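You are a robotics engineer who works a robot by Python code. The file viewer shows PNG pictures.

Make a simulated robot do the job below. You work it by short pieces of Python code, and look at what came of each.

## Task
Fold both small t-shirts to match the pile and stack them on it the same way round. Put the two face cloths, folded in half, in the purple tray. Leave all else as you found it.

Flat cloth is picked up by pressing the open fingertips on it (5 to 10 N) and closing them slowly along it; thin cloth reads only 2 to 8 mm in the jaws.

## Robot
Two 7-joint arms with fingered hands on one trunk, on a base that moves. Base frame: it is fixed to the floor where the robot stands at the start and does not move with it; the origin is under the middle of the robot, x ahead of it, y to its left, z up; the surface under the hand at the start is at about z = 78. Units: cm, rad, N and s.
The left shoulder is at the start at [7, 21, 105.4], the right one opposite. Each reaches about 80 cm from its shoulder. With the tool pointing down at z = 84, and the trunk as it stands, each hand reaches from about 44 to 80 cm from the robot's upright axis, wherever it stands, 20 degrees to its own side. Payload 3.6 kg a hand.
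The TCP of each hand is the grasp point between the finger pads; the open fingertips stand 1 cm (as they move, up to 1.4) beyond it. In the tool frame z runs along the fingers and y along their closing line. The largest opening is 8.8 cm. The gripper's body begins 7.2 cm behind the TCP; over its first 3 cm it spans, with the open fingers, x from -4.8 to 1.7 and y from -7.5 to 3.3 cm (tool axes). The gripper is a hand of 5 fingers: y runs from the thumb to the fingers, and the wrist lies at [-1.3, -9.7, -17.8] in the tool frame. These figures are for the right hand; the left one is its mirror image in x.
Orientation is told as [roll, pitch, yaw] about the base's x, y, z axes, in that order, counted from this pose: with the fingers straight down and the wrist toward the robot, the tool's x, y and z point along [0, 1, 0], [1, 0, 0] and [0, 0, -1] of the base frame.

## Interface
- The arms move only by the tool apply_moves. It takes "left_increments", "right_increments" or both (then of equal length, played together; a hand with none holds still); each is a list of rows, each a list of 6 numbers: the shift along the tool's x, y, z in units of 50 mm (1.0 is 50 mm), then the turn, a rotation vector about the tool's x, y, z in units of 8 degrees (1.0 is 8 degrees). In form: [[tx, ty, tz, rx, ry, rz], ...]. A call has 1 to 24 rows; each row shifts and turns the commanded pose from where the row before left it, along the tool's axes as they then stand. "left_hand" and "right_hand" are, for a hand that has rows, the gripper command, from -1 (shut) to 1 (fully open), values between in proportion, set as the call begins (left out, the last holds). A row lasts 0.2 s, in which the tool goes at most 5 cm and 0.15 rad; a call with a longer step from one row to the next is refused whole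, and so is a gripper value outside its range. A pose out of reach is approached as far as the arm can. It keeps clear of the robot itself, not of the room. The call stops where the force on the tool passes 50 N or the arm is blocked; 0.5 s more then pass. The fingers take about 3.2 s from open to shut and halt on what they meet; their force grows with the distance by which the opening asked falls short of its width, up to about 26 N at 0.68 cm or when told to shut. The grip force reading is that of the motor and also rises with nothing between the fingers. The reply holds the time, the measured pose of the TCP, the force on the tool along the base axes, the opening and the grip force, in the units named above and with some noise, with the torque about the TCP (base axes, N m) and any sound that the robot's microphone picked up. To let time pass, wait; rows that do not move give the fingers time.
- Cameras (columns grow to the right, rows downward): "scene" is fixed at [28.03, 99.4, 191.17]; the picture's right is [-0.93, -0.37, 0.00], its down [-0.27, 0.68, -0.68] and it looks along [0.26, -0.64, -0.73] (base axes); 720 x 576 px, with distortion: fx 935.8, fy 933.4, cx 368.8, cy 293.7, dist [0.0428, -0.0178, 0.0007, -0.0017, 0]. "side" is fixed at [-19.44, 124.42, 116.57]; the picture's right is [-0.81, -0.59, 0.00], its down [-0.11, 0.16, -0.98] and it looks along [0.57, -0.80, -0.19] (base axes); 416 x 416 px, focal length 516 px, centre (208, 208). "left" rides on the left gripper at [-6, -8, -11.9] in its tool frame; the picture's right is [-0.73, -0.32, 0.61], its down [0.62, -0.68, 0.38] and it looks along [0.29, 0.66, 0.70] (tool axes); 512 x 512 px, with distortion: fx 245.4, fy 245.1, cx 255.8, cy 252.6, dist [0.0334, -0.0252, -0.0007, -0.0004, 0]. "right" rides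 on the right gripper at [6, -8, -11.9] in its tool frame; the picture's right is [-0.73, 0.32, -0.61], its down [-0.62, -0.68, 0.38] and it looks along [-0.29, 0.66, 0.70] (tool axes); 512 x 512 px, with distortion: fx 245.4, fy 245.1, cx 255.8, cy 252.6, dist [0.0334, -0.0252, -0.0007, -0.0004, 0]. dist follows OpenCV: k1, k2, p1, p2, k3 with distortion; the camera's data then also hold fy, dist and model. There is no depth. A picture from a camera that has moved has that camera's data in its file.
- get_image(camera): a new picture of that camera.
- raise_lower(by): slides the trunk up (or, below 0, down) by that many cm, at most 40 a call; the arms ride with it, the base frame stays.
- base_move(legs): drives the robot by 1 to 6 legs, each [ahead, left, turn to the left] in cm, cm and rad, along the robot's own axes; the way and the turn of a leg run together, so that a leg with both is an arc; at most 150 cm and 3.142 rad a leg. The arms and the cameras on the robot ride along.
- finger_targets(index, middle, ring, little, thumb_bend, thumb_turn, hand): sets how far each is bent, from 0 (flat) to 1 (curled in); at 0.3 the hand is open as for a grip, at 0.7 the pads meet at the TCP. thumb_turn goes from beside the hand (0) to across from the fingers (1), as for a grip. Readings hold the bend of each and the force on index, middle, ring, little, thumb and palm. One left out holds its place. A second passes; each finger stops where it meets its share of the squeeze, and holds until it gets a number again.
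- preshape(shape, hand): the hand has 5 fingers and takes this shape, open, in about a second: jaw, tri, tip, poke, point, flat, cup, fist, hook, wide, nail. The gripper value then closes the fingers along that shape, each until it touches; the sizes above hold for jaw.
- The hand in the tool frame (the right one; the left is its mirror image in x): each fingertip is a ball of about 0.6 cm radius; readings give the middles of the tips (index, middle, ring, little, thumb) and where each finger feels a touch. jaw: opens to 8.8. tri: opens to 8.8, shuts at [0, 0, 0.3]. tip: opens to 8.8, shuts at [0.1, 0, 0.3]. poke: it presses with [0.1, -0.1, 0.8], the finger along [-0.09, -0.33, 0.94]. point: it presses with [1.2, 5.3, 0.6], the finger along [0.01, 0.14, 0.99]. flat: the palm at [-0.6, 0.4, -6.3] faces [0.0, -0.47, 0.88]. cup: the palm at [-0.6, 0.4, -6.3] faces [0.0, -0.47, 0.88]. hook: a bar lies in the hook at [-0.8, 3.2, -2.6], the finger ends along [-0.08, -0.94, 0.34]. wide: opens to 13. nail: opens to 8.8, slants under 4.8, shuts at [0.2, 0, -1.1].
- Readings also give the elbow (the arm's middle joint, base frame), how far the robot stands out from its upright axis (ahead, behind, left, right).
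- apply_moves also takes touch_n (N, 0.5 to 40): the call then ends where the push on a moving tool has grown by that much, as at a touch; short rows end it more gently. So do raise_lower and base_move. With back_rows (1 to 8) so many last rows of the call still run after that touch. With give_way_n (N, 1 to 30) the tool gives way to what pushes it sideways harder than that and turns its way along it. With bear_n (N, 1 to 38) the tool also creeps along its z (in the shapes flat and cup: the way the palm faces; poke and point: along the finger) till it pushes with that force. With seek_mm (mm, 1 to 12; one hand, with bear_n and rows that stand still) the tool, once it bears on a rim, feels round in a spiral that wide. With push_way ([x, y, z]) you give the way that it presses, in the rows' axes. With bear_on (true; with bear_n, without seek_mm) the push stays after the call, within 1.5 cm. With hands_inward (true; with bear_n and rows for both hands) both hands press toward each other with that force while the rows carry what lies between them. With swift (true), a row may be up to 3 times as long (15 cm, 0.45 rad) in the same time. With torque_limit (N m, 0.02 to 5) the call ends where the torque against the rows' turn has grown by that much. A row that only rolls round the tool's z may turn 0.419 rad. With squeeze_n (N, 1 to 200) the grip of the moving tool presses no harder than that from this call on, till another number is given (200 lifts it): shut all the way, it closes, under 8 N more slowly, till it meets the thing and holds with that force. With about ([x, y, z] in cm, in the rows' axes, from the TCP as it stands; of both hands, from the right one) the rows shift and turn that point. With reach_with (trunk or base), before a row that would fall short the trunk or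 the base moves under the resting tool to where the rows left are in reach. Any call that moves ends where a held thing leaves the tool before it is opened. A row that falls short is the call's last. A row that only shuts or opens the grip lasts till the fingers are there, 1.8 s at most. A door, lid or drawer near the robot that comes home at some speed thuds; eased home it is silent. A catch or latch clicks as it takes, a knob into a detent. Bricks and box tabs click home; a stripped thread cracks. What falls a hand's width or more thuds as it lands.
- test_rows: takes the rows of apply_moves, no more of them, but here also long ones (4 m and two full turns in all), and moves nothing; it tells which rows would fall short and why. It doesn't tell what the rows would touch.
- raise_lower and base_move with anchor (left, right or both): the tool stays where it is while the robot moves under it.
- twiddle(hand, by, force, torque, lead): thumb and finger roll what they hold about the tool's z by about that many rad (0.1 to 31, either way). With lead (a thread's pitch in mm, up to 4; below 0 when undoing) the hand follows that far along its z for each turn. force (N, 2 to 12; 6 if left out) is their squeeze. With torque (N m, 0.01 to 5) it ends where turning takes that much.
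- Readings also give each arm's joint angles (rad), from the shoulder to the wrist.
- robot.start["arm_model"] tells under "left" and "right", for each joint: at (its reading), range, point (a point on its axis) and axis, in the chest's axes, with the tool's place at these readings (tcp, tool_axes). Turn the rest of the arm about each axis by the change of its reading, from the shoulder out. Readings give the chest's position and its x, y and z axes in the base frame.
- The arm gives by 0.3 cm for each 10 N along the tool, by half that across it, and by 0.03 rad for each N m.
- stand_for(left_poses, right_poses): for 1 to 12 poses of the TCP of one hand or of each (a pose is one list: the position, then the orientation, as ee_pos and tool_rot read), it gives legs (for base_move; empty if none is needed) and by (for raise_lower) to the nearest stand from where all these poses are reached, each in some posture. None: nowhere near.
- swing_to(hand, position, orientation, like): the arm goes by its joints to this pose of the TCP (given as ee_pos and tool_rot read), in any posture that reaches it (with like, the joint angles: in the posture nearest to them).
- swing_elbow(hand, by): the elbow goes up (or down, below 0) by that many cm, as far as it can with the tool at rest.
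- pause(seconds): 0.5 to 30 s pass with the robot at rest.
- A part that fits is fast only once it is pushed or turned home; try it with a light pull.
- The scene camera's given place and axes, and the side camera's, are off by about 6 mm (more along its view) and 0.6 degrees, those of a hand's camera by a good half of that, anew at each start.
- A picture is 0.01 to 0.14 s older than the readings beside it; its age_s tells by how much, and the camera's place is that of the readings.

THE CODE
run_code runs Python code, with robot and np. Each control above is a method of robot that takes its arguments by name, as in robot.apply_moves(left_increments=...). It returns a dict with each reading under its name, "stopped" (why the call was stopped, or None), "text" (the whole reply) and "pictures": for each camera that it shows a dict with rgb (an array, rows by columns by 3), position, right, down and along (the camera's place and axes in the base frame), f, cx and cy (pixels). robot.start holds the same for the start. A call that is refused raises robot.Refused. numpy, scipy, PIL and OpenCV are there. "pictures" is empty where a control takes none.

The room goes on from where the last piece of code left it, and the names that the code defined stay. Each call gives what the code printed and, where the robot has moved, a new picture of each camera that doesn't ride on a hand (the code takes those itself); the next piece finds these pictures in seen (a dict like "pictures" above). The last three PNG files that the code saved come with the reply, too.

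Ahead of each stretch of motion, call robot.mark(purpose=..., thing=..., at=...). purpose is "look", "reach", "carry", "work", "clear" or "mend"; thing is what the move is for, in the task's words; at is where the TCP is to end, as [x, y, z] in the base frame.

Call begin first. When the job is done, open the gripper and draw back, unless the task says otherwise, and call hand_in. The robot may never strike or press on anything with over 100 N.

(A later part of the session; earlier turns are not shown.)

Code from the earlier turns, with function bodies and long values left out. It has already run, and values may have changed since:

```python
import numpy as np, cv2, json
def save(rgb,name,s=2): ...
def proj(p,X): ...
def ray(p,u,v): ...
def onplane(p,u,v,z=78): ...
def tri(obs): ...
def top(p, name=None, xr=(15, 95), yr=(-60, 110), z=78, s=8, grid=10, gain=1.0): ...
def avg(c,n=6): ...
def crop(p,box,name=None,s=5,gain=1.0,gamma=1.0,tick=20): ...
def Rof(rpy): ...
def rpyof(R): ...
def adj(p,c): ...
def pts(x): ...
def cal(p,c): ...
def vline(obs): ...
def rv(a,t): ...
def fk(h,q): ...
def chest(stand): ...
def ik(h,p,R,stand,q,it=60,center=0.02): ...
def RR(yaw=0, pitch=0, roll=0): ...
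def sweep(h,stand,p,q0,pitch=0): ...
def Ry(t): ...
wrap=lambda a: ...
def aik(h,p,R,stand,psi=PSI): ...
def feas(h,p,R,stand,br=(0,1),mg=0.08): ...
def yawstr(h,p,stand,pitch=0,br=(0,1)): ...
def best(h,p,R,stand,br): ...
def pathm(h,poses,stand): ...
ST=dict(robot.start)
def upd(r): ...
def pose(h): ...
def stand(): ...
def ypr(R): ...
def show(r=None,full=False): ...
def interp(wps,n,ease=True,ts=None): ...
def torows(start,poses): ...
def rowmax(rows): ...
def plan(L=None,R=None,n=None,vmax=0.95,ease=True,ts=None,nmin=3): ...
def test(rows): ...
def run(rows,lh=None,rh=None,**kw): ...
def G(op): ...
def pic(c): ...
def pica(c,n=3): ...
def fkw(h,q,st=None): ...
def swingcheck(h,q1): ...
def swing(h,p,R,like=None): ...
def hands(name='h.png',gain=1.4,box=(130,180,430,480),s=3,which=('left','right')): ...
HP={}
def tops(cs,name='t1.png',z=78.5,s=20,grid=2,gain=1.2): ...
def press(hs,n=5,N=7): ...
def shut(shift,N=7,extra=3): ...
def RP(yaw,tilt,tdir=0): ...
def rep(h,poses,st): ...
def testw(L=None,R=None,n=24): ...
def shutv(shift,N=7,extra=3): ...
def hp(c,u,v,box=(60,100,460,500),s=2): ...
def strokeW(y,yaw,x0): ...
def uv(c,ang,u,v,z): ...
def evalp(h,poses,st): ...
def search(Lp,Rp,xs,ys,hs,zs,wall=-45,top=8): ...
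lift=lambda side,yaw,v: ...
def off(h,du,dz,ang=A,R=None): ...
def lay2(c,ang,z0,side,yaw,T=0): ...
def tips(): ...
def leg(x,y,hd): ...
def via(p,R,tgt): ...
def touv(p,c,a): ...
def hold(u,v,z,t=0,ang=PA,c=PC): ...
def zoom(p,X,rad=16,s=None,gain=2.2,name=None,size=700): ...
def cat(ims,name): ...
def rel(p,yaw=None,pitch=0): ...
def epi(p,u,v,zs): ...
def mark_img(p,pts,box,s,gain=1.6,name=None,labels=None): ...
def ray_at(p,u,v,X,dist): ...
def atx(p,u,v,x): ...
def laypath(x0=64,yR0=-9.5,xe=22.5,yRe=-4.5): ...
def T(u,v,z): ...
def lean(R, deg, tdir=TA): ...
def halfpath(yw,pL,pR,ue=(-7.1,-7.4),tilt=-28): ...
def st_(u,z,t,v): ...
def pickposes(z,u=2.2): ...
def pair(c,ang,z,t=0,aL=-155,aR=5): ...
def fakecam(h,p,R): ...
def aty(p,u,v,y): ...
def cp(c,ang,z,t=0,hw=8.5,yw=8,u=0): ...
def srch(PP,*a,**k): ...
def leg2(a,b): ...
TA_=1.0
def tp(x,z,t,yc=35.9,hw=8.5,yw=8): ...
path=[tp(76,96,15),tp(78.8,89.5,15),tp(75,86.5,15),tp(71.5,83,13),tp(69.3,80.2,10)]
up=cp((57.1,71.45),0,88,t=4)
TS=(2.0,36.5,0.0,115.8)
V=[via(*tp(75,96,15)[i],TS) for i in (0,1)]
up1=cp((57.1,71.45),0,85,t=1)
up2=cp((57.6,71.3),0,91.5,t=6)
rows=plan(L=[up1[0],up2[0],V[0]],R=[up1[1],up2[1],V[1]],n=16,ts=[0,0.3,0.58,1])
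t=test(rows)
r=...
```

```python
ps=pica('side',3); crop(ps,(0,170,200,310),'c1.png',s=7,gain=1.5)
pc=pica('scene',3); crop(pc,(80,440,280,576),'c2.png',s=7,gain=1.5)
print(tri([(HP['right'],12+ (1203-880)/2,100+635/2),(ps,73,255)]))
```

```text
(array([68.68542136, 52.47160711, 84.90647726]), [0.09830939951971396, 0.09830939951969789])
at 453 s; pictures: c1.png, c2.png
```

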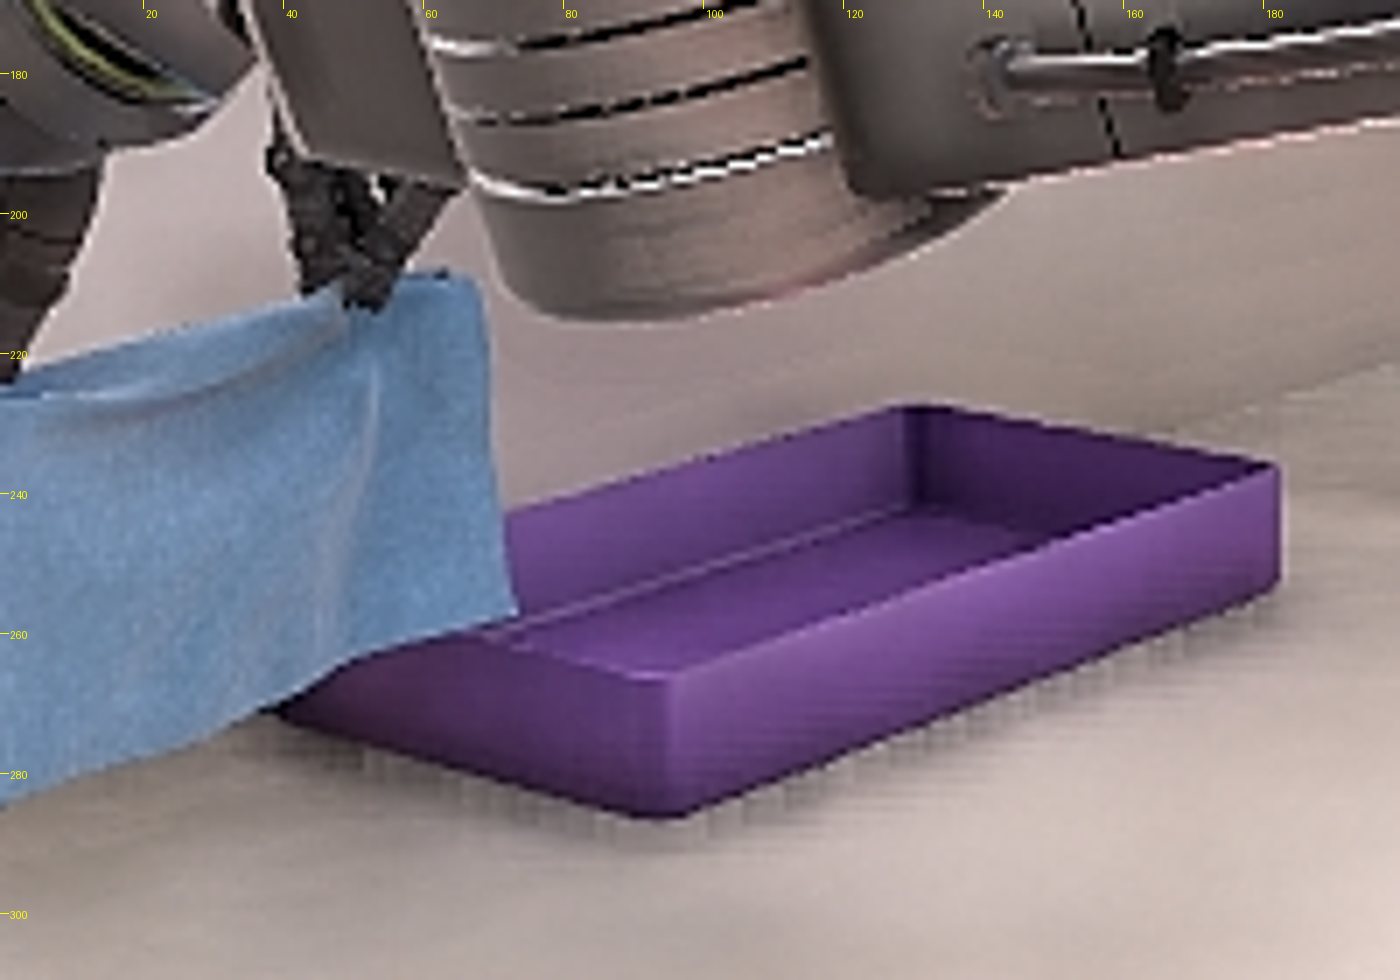

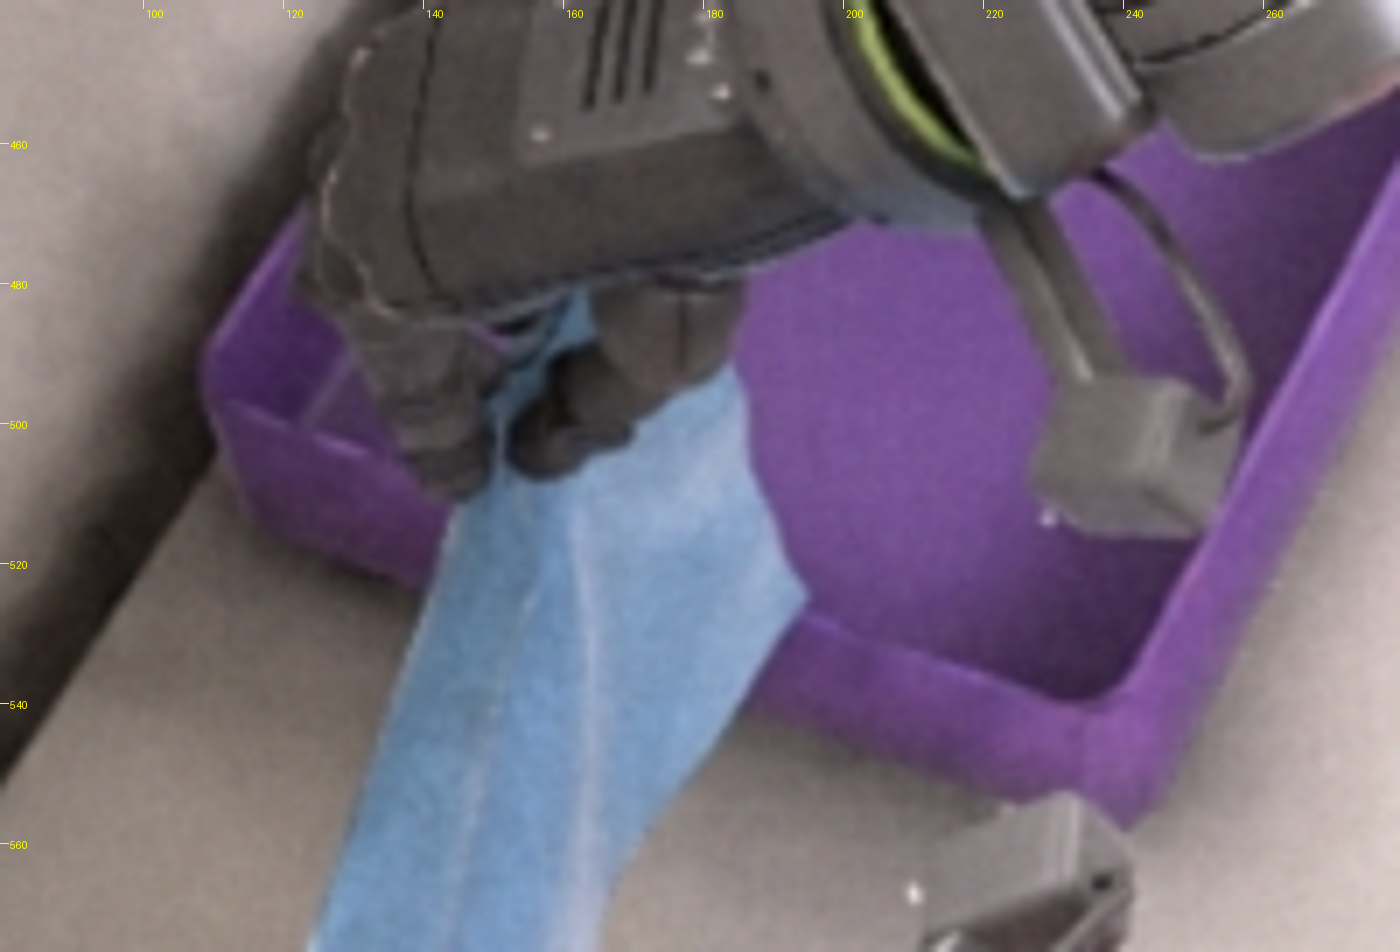

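```python
robot.mark(purpose='carry',thing='blue face cloth',at=[75,44.4,96])
r=upd(robot.base_move(legs=[leg(*TS[:3])])); show(r)
pc=pica('scene',3); crop(pc,(60,280,380,576),'c2.png',s=4,gain=1.5)
ps=pica('side',3); crop(ps,(20,150,220,310),'c1.png',s=6,gain=1.5)
hands(box=(0,0,512,512),s=1.8) if False else hands(box=(60,60,512,512),s=2)
```

```text
l [75.  44.4 95.5] [-7.2 14.5  2.4] F [0.2, -1.5, -0.5] op 0.0 gf 26.4 ff [0.0, 0.1, 0.1, 0.0, 0.0, 0.0] q [1.35, 0.33, -1.35, 1.12, 0.67, -0.94, 0.83] el [37.8, 64.8, 110.1]
r [75.3 27.3 95.6] [ 9.  14.9 -2. ] F [-0.5, 2.0, -0.2] op 0.0 gf 26.3 ff [0.0, 0.0, 0.1, 0.1, 0.0, 0.0] q [1.51, 0.37, -1.64, 1.12, 0.84, -0.79, 0.92] el [38.0, 7.0, 113.8]
t 454.6 stand [1.9500e+00 3.6320e+01 1.0000e-03 1.1591e+02]
at 456 s; pictures: scene, side, c2.png, c1.png, h.png
```

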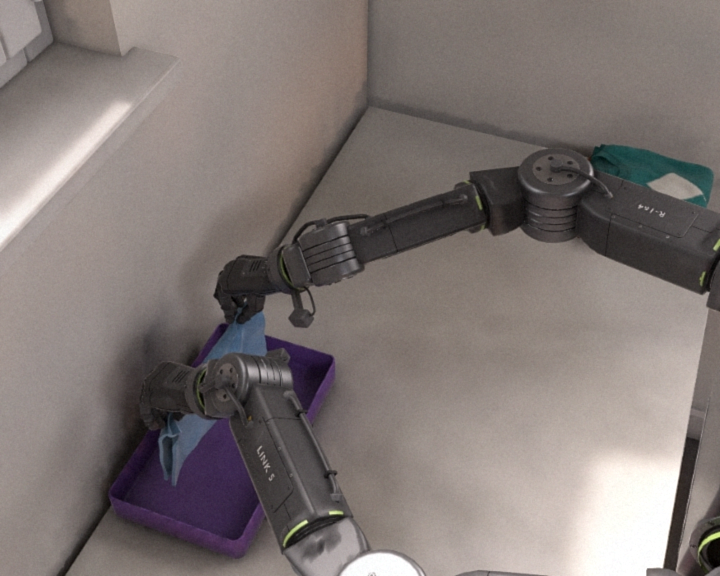

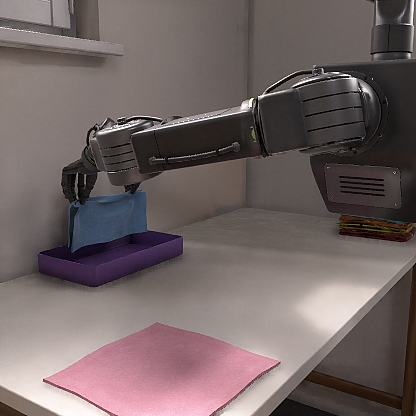

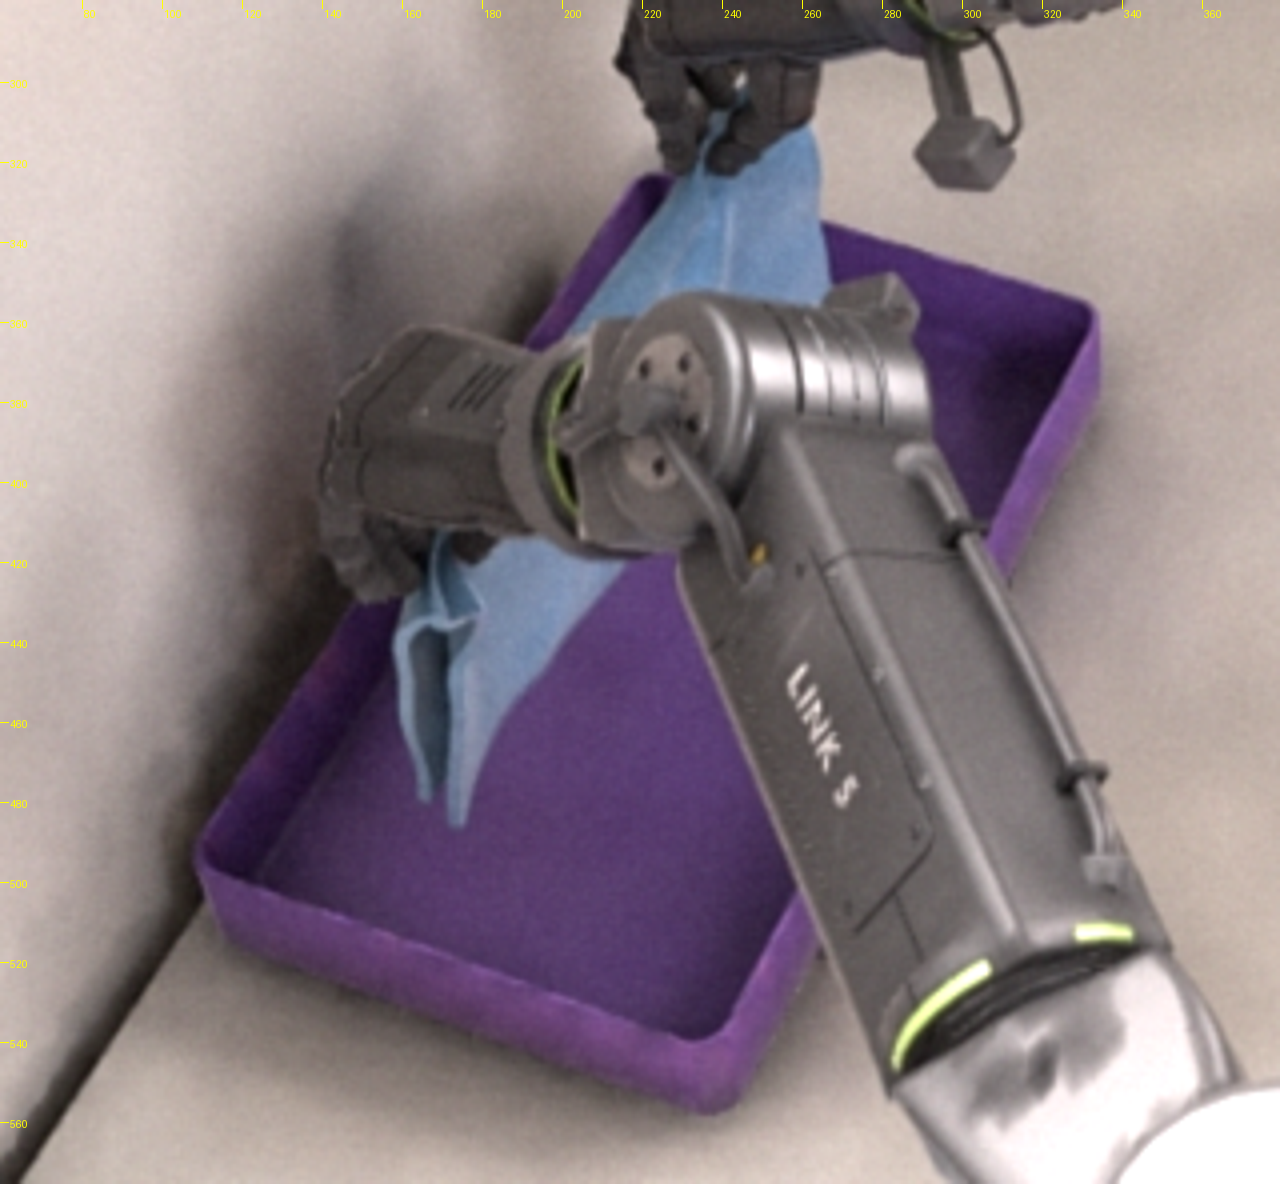

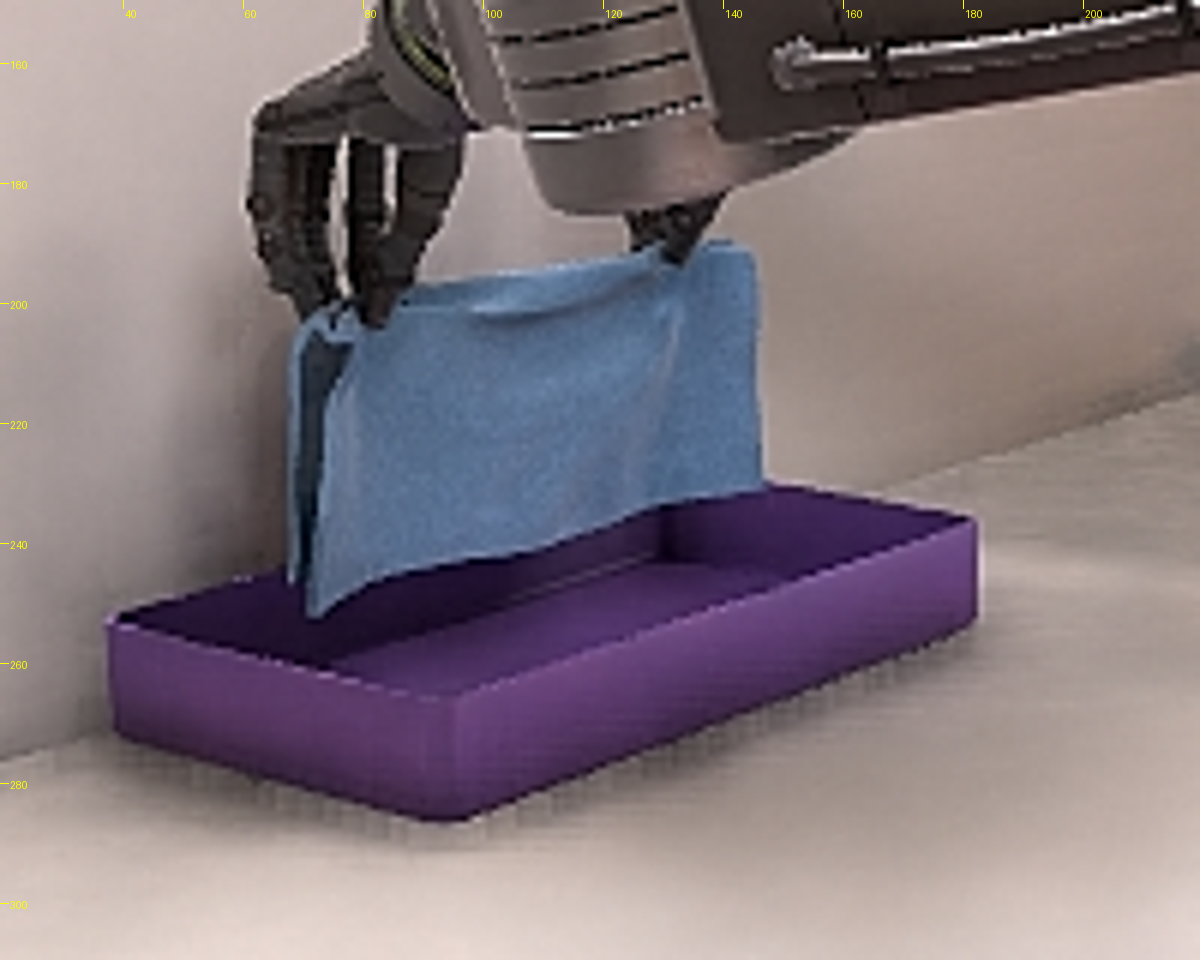

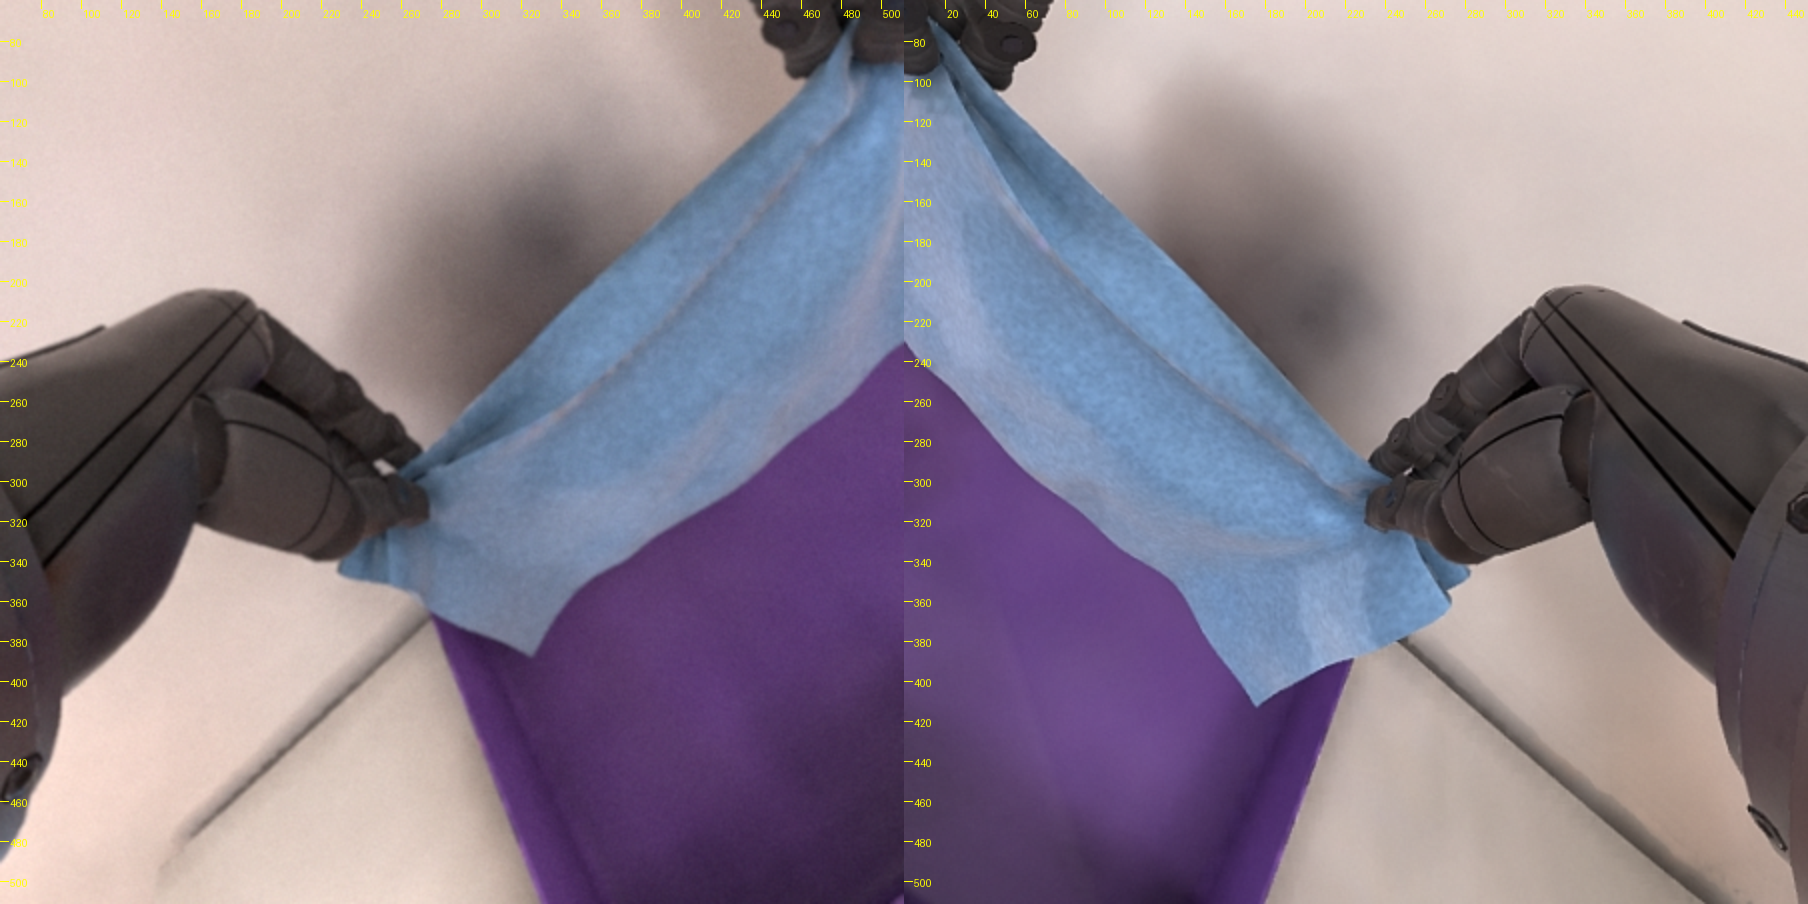

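```python
print('nearL',tri([(ps,72,252),(pc,174,486),(HP['left'],325,387)]))
print('farL',tri([(ps,68,247),(pc,165.5,479.5)]))
print('nearR',tri([(ps,146.5,230.5),(HP['right'],176,412)]))
print('mid',onplane(HP['left'],430,300,84.5), )
tops([('left',(55,90),(14,58)),('right',(55,90),(14,58))],z=83.2,s=20)
```

```text
nearL (array([74.37360496, 48.03534224, 83.81432273]), [0.18691067442544526, 0.16788143737186945, 0.26312674880264675])
farL (array([75.50252601, 47.97521409, 84.67672234]), [0.1303453647066548, 0.13034536470666])
nearR (array([73.00558332, 23.70468644, 84.24237782]), [0.019753441387163527, 0.01975344138716335])
mid [74.4583981  37.07685562 84.5       ]
at 456 s; pictures: t1.png
```

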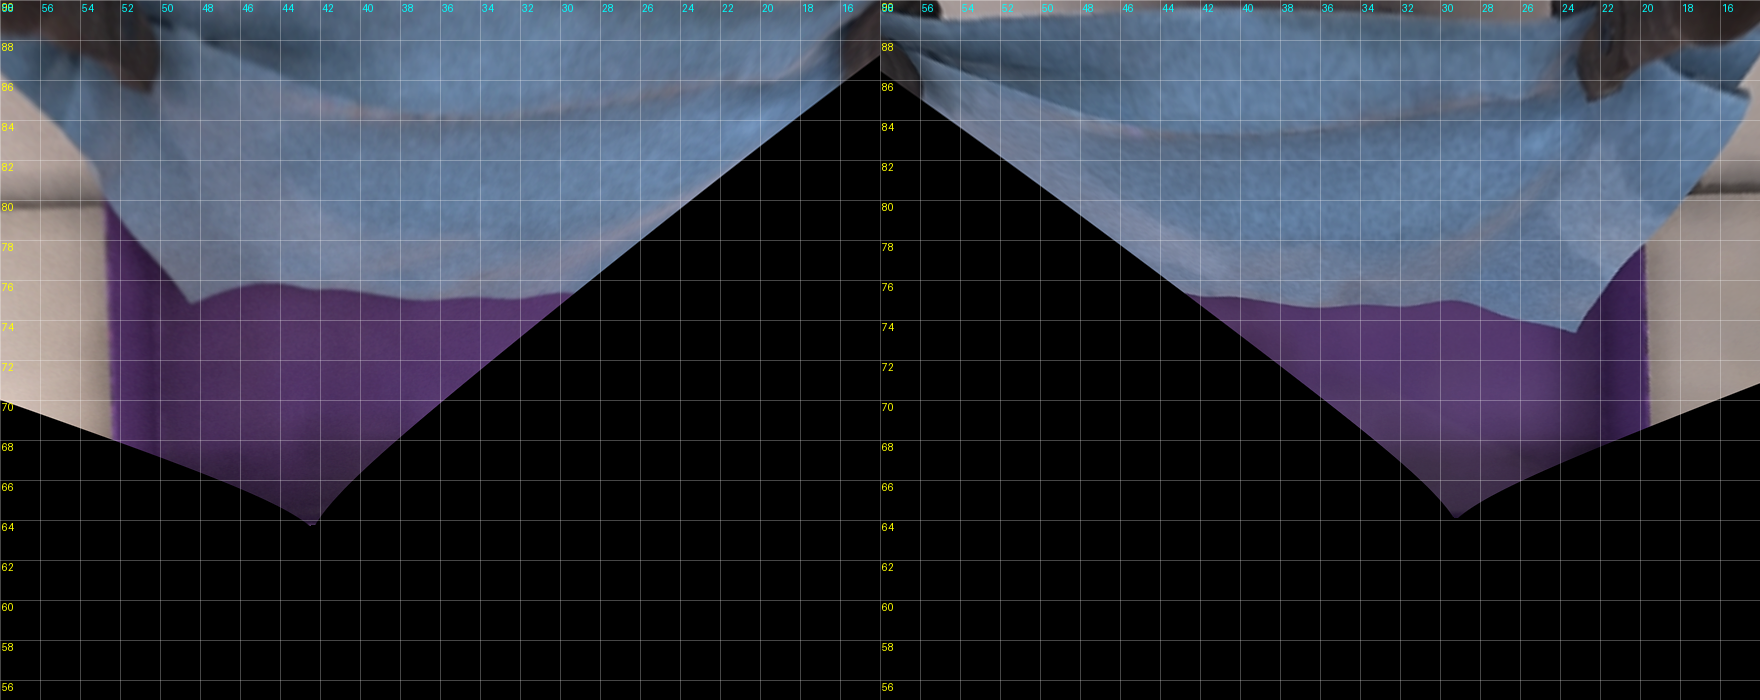

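```python
robot.mark(purpose='carry',thing='blue face cloth',at=[68.3,44.4,82.2])
W=[tp(79.0,93.5,20),tp(80.2,90.5,22),tp(78.2,89.5,19),tp(75.2,88.2,15),tp(72,85.8,10)]
print(' L',rep('left',[q[0] for q in W],stand())); print(' R',rep('right',[q[1] for q in W],stand()))
rows=plan(L=[q[0] for q in W],R=[q[1] for q in W],n=18,ts=[0,0.24,0.44,0.6,0.78,1])
t=test(rows)
```

```text
L ['0.63 e[39, 61, 111]', '0.55 e[39, 59, 110]', '0.62 e[39, 61, 109]', '0.69 e[38, 63, 110]', '0.69 e[38, 65, 111]']
 R ['0.64 e[39, 11, 111]', '0.57 e[39, 13, 110]', '0.64 e[39, 11, 109]', '0.72 e[38, 9, 109]', '0.72 e[38, 7, 111]']
18 rows: every row is in reach
left fingertips at the last pose, as now bent (base frame): [[72.4, 43.9, 85.5], [72.4, 45.5, 85.5], [72.0, 46.9, 85.8], [72.2, 48.1, 86.9], [71.0, 44.7, 85.3]]
right fingertips at the last pose, as now bent (base frame): [[72.3, 28.2, 85.5], [72.6, 26.8, 85.5], [72.4, 25.3, 85.9], [72.6, 24.1, 86.9], [71.2, 27.4, 85.4]]
at 456 s; pictures: scene, side
```

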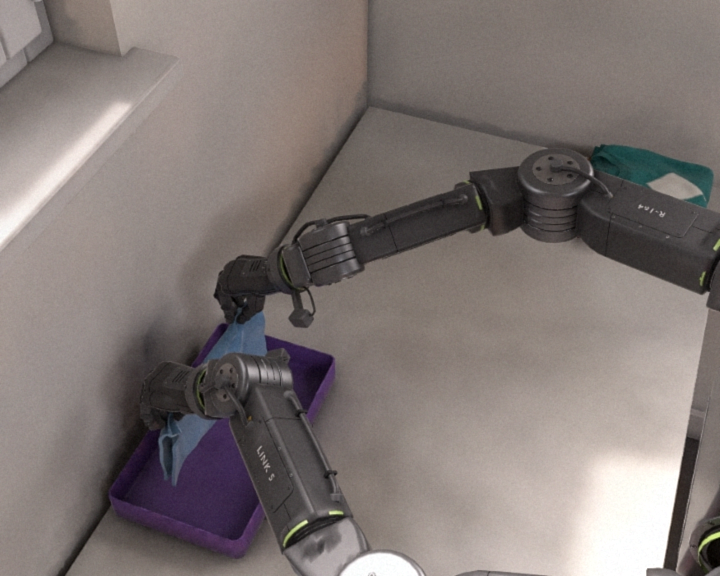

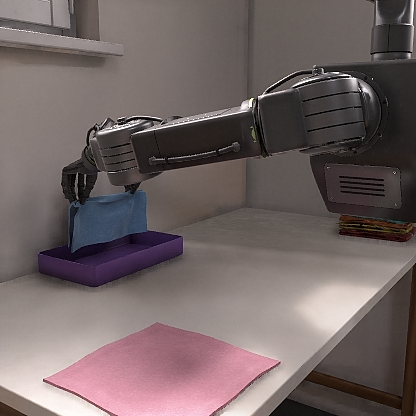

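```python
r=run(rows); show(r)
pc=pica('scene',3); crop(pc,(90,320,350,576),'c2.png',s=5,gain=1.6)
ps=pica('side',3); crop(ps,(20,180,220,310),'c1.png',s=7,gain=1.5)
hands(box=(60,60,512,512),s=2)
```

```text
l [71.8 44.5 85.8] [-7.   9.9  1.2] F [0.3, 0.0, -0.2] op 0.0 gf 25.4 ff [0.1, 0.0, 0.0, 0.0, 0.0, 0.0] q [1.2, 0.34, -1.38, 1.13, 0.6, -0.88, 0.9] el [36.4, 65.1, 105.6]
r [72.1 27.6 85.8] [ 8.9 10.  -1.4] F [0.7, 0.3, 0.2] op 0.0 gf 25.9 ff [0.0, 0.0, 0.1, 0.0, 0.0, 0.0] q [1.35, 0.37, -1.67, 1.13, 0.74, -0.75, 1.01] el [37.3, 7.0, 109.3]
t 461.1 stand [1.9100e+00 3.6460e+01 3.0000e-03 1.1597e+02]
at 461 s; pictures: scene, side, c2.png, c1.png, h.png
```

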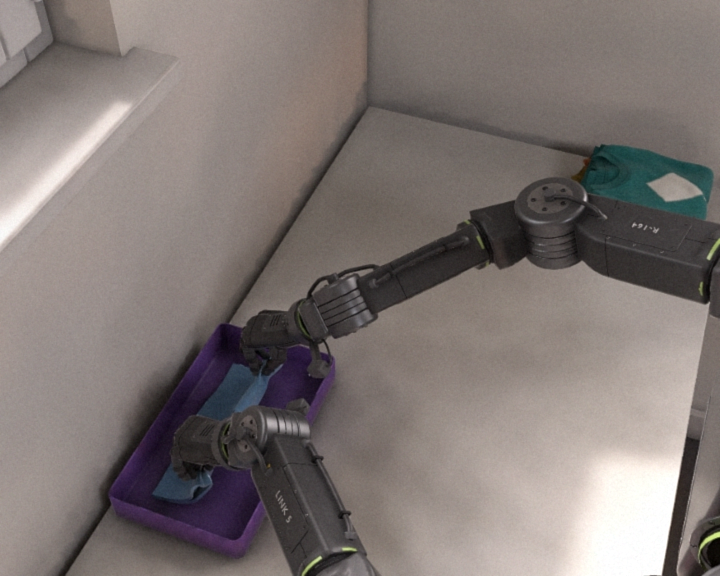

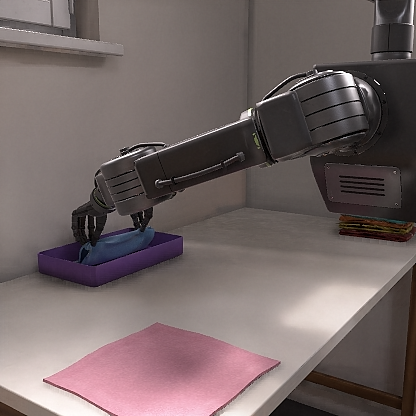

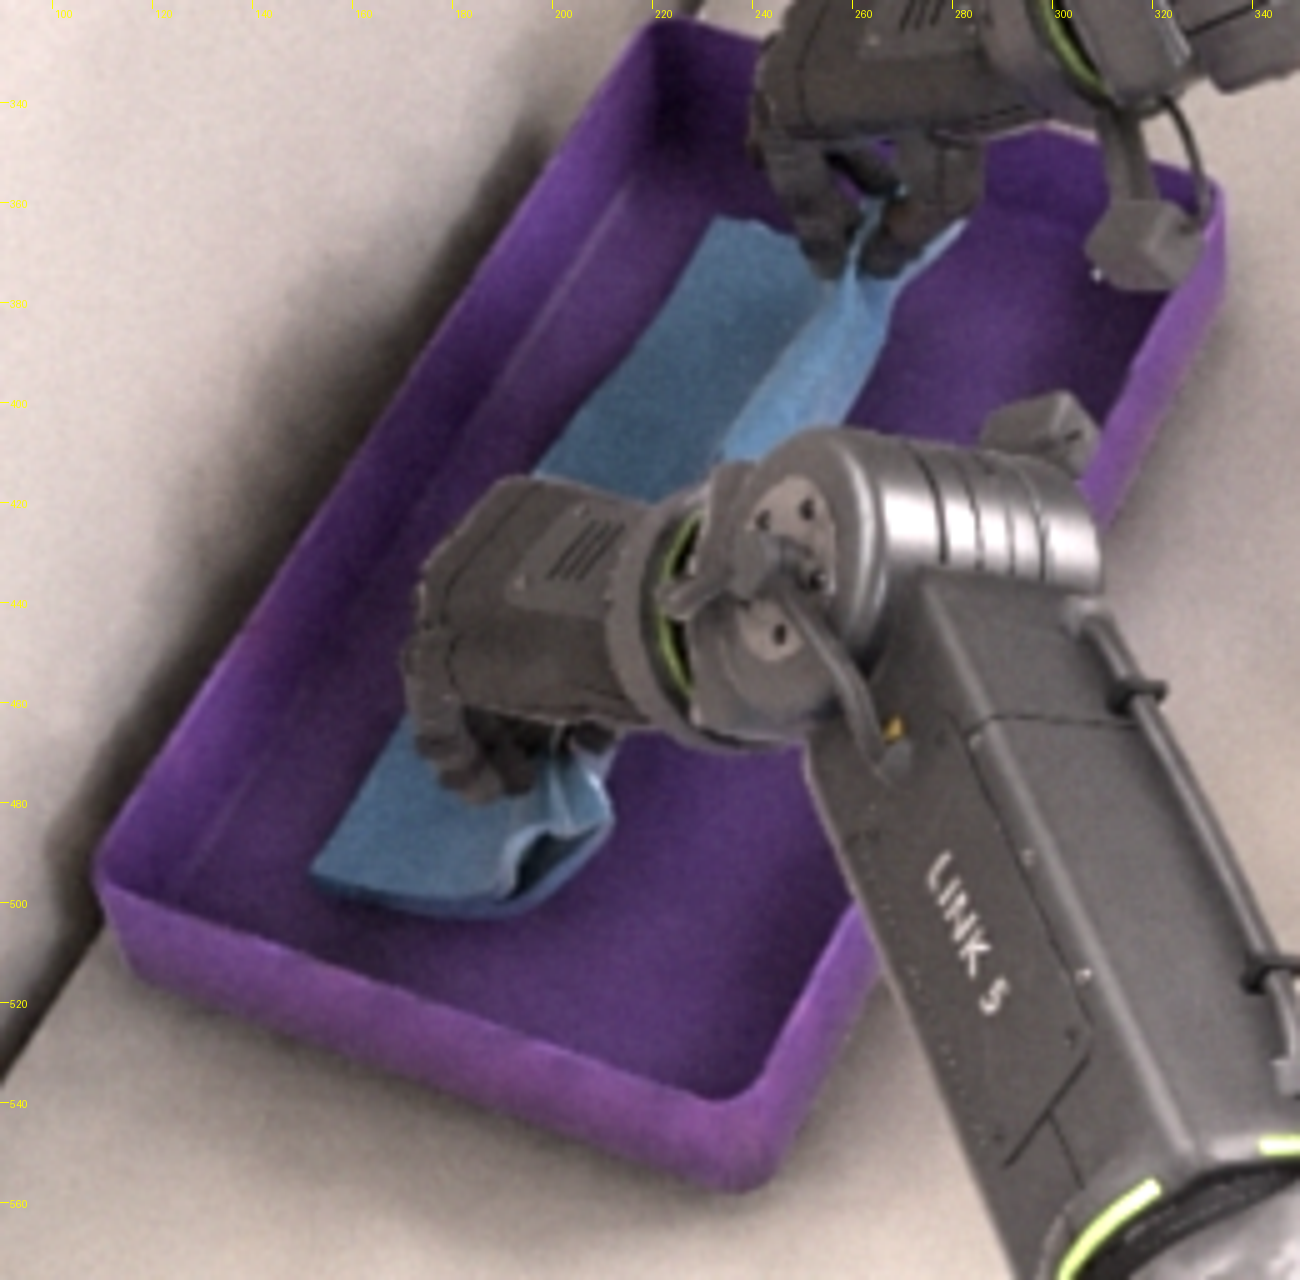

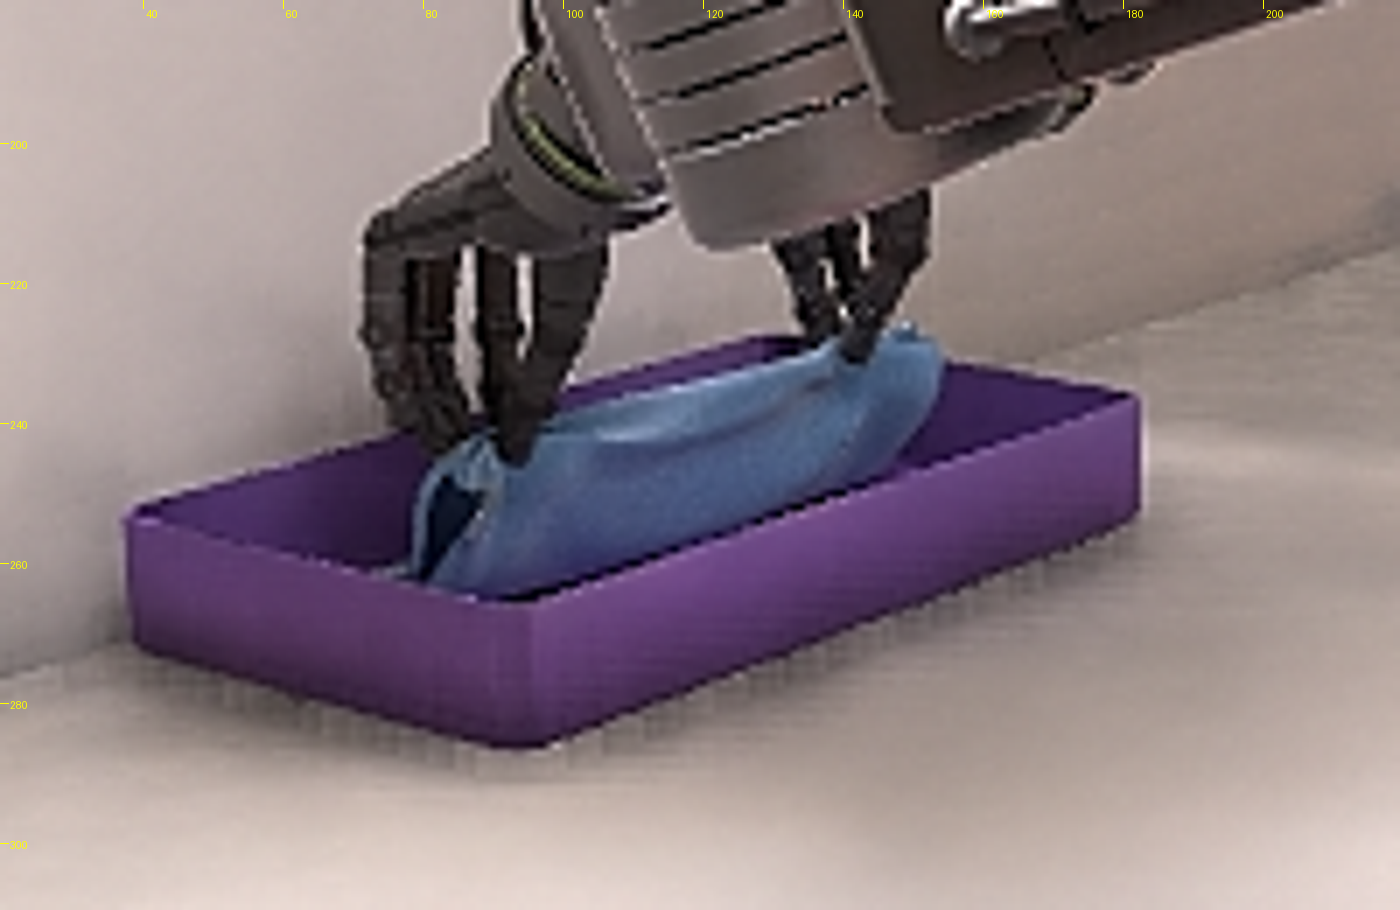

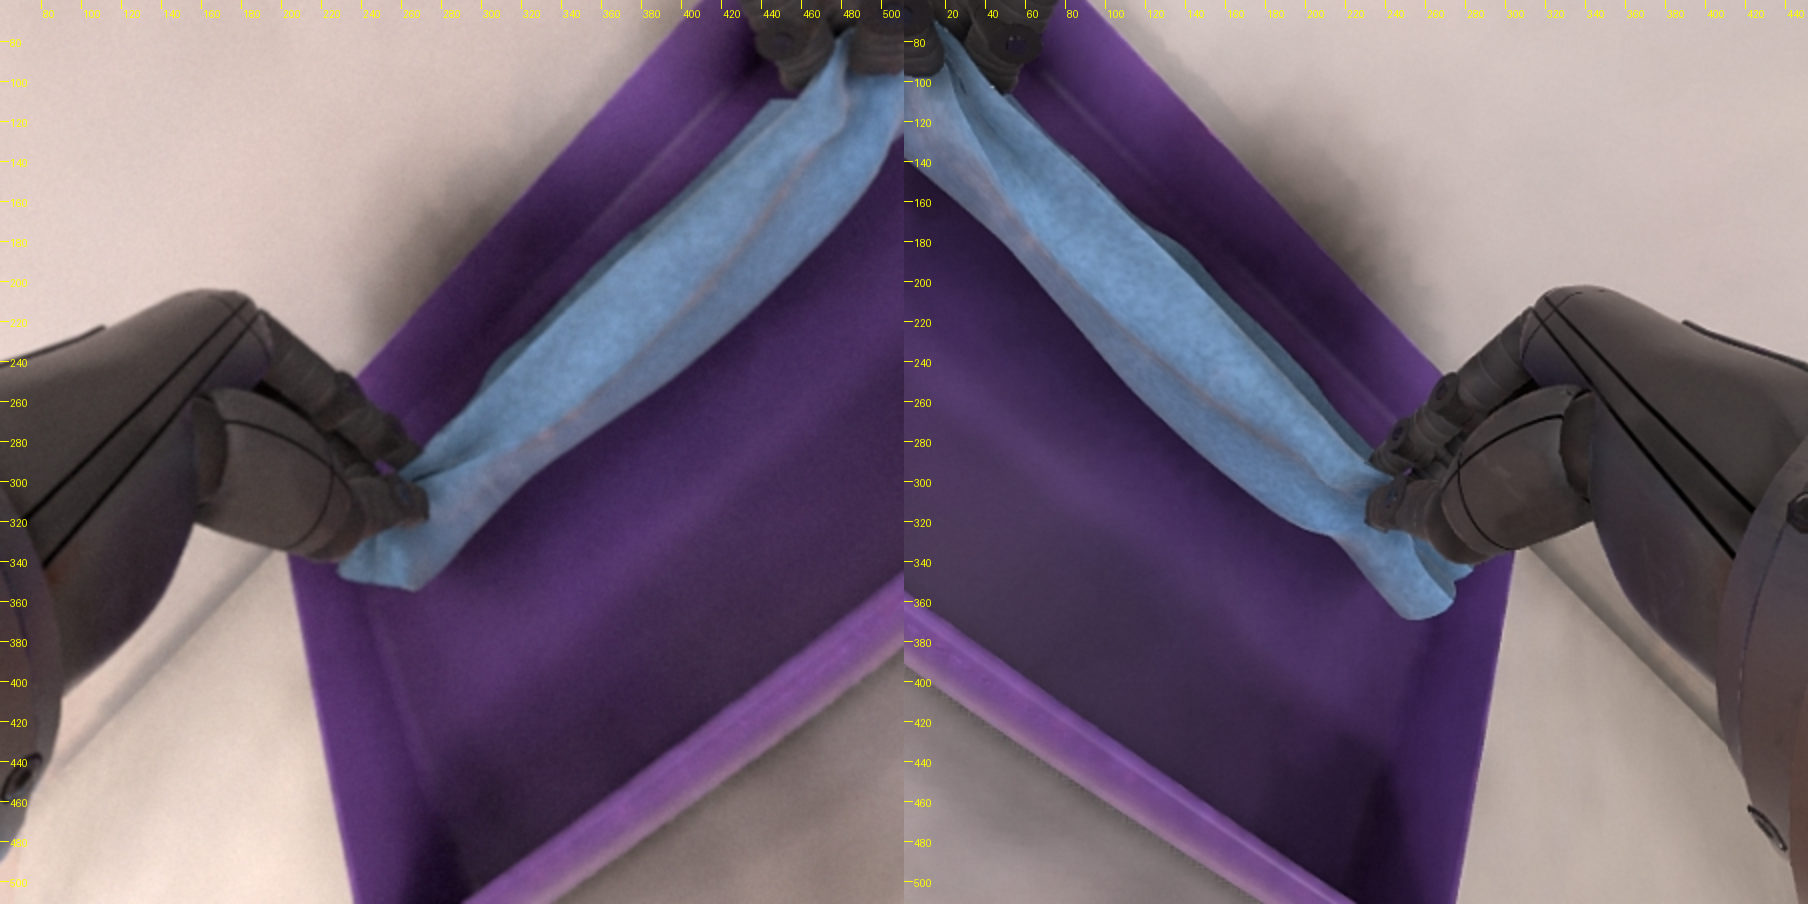

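```python
print('free corners',onplane(pc,152,494,79),onplane(pc,233,363,79))
for u,v in [(512,355),(400,433),(293,511)]: print('rimL',onplane(HP['left'],u,v,83.2))
for u,v in [(0,355),(110,433),(227,511)]: print('rimR',onplane(HP['right'],u,v,83.2))
print('farrim',onplane(HP['left'],330,150,83.2),onplane(HP['right'],180,150,83.2))
tops([('left',(55,90),(14,58)),('right',(55,90),(14,58))],z=83.2,s=20)
```

```text
free corners [78.50605766 47.78406781 79.        ] [79.03298594 23.44119113 79.        ]
rimL [63.59631429 37.66959186 83.2       ]
rimL [63.6135965  42.67642953 83.2       ]
rimL [63.44440127 48.70968767 83.2       ]
rimR [63.7516147 34.1038878 83.2      ]
rimR [63.88957626 29.19160579 83.2       ]
rimR [64.11429106 22.68005496 83.2       ]
farrim [82.23292122 32.99336313 83.2       ] [81.95358163 39.41635402 83.2       ]
at 461 s; pictures: t1.png
```

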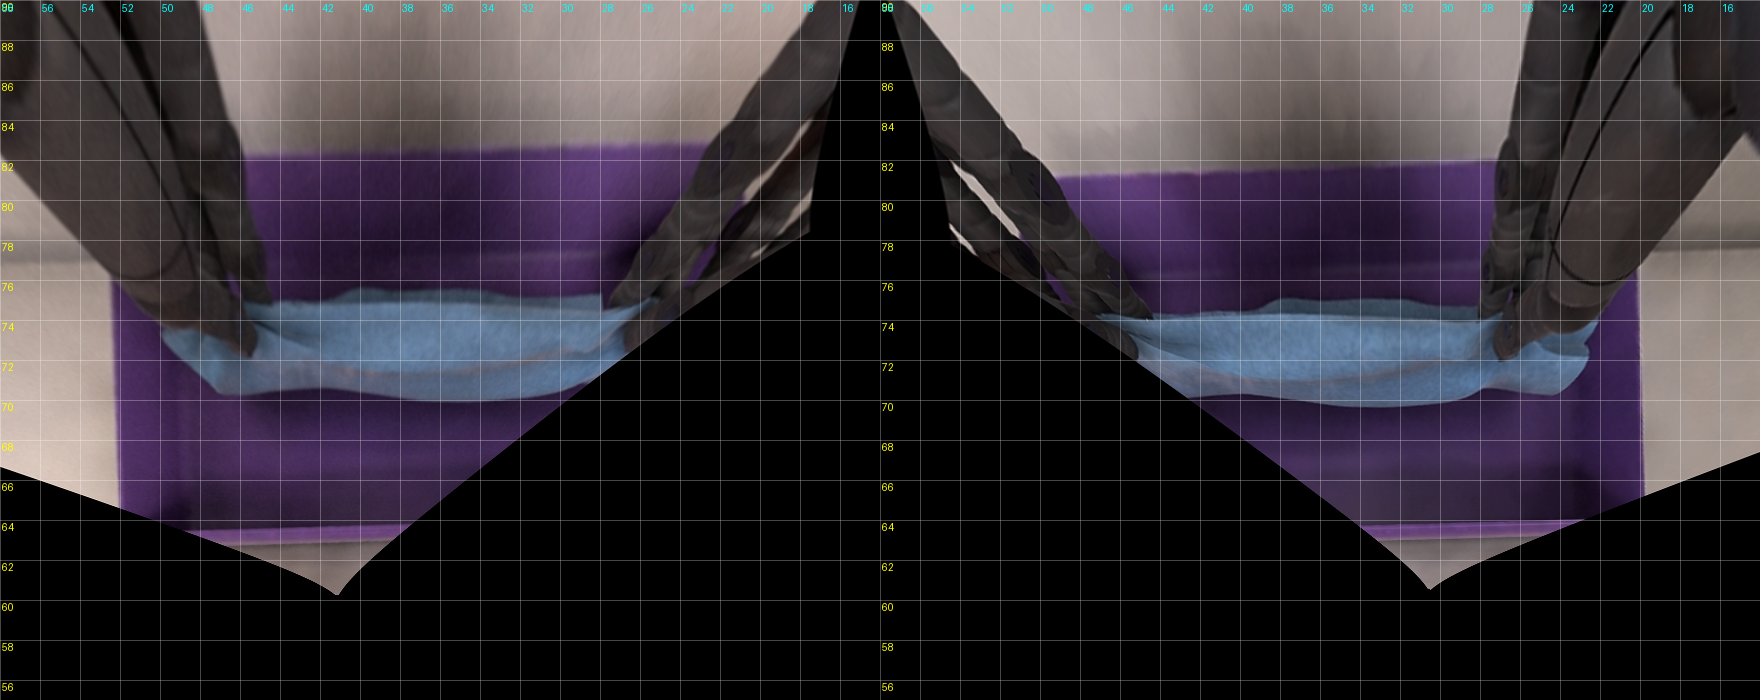

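```python
robot.mark(purpose='carry',thing='blue face cloth',at=[67.5,44.4,82.0])
W=[tp(69.3,83.8,9),tp(67.7,82.0,8)]
rows=plan(L=[q[0] for q in W],R=[q[1] for q in W],n=7,ts=[0,0.55,1])
r=run(rows); show(r); tips()
pc=pica('scene',3); crop(pc,(90,320,350,576),'c2.png',s=5,gain=1.6)
ps=pica('side',3); crop(ps,(20,180,220,310),'c1.png',s=7,gain=1.5)
hands(box=(60,60,512,512),s=2)
```

```text
l [67.5 44.3 82. ] [-7.   8.   1.3] F [0.5, -1.2, 0.0] op 0.0 gf 25.8 ff [0.0, 0.1, 0.0, 0.0, 0.0, 0.0] q [1.1, 0.41, -1.39, 1.3, 0.5, -0.94, 1.01] el [34.8, 67.1, 103.3]
r [67.8 27.3 82.1] [ 9.3  7.9 -1.3] F [0.5, 1.5, 0.9] op 0.0 gf 25.8 ff [0.0, 0.1, 0.1, 0.0, 0.0, 0.1] q [1.28, 0.45, -1.67, 1.3, 0.63, -0.8, 1.12] el [36.0, 4.7, 107.3]
t 463.3 stand [1.8800e+00 3.6460e+01 3.0000e-03 1.1597e+02]
left [[68.1, 43.7, 81.7], [68.1, 45.2, 81.7], [67.7, 46.7, 82.0], [67.9, 47.9, 83.0], [66.7, 44.5, 81.6]]
right [[68.0, 28.0, 81.7], [68.3, 26.6, 81.8], [68.0, 25.1, 82.1], [68.3, 23.8, 83.1], [66.8, 27.3, 81.5]]
at 463 s; pictures: scene, side, c2.png, c1.png, h.png
```

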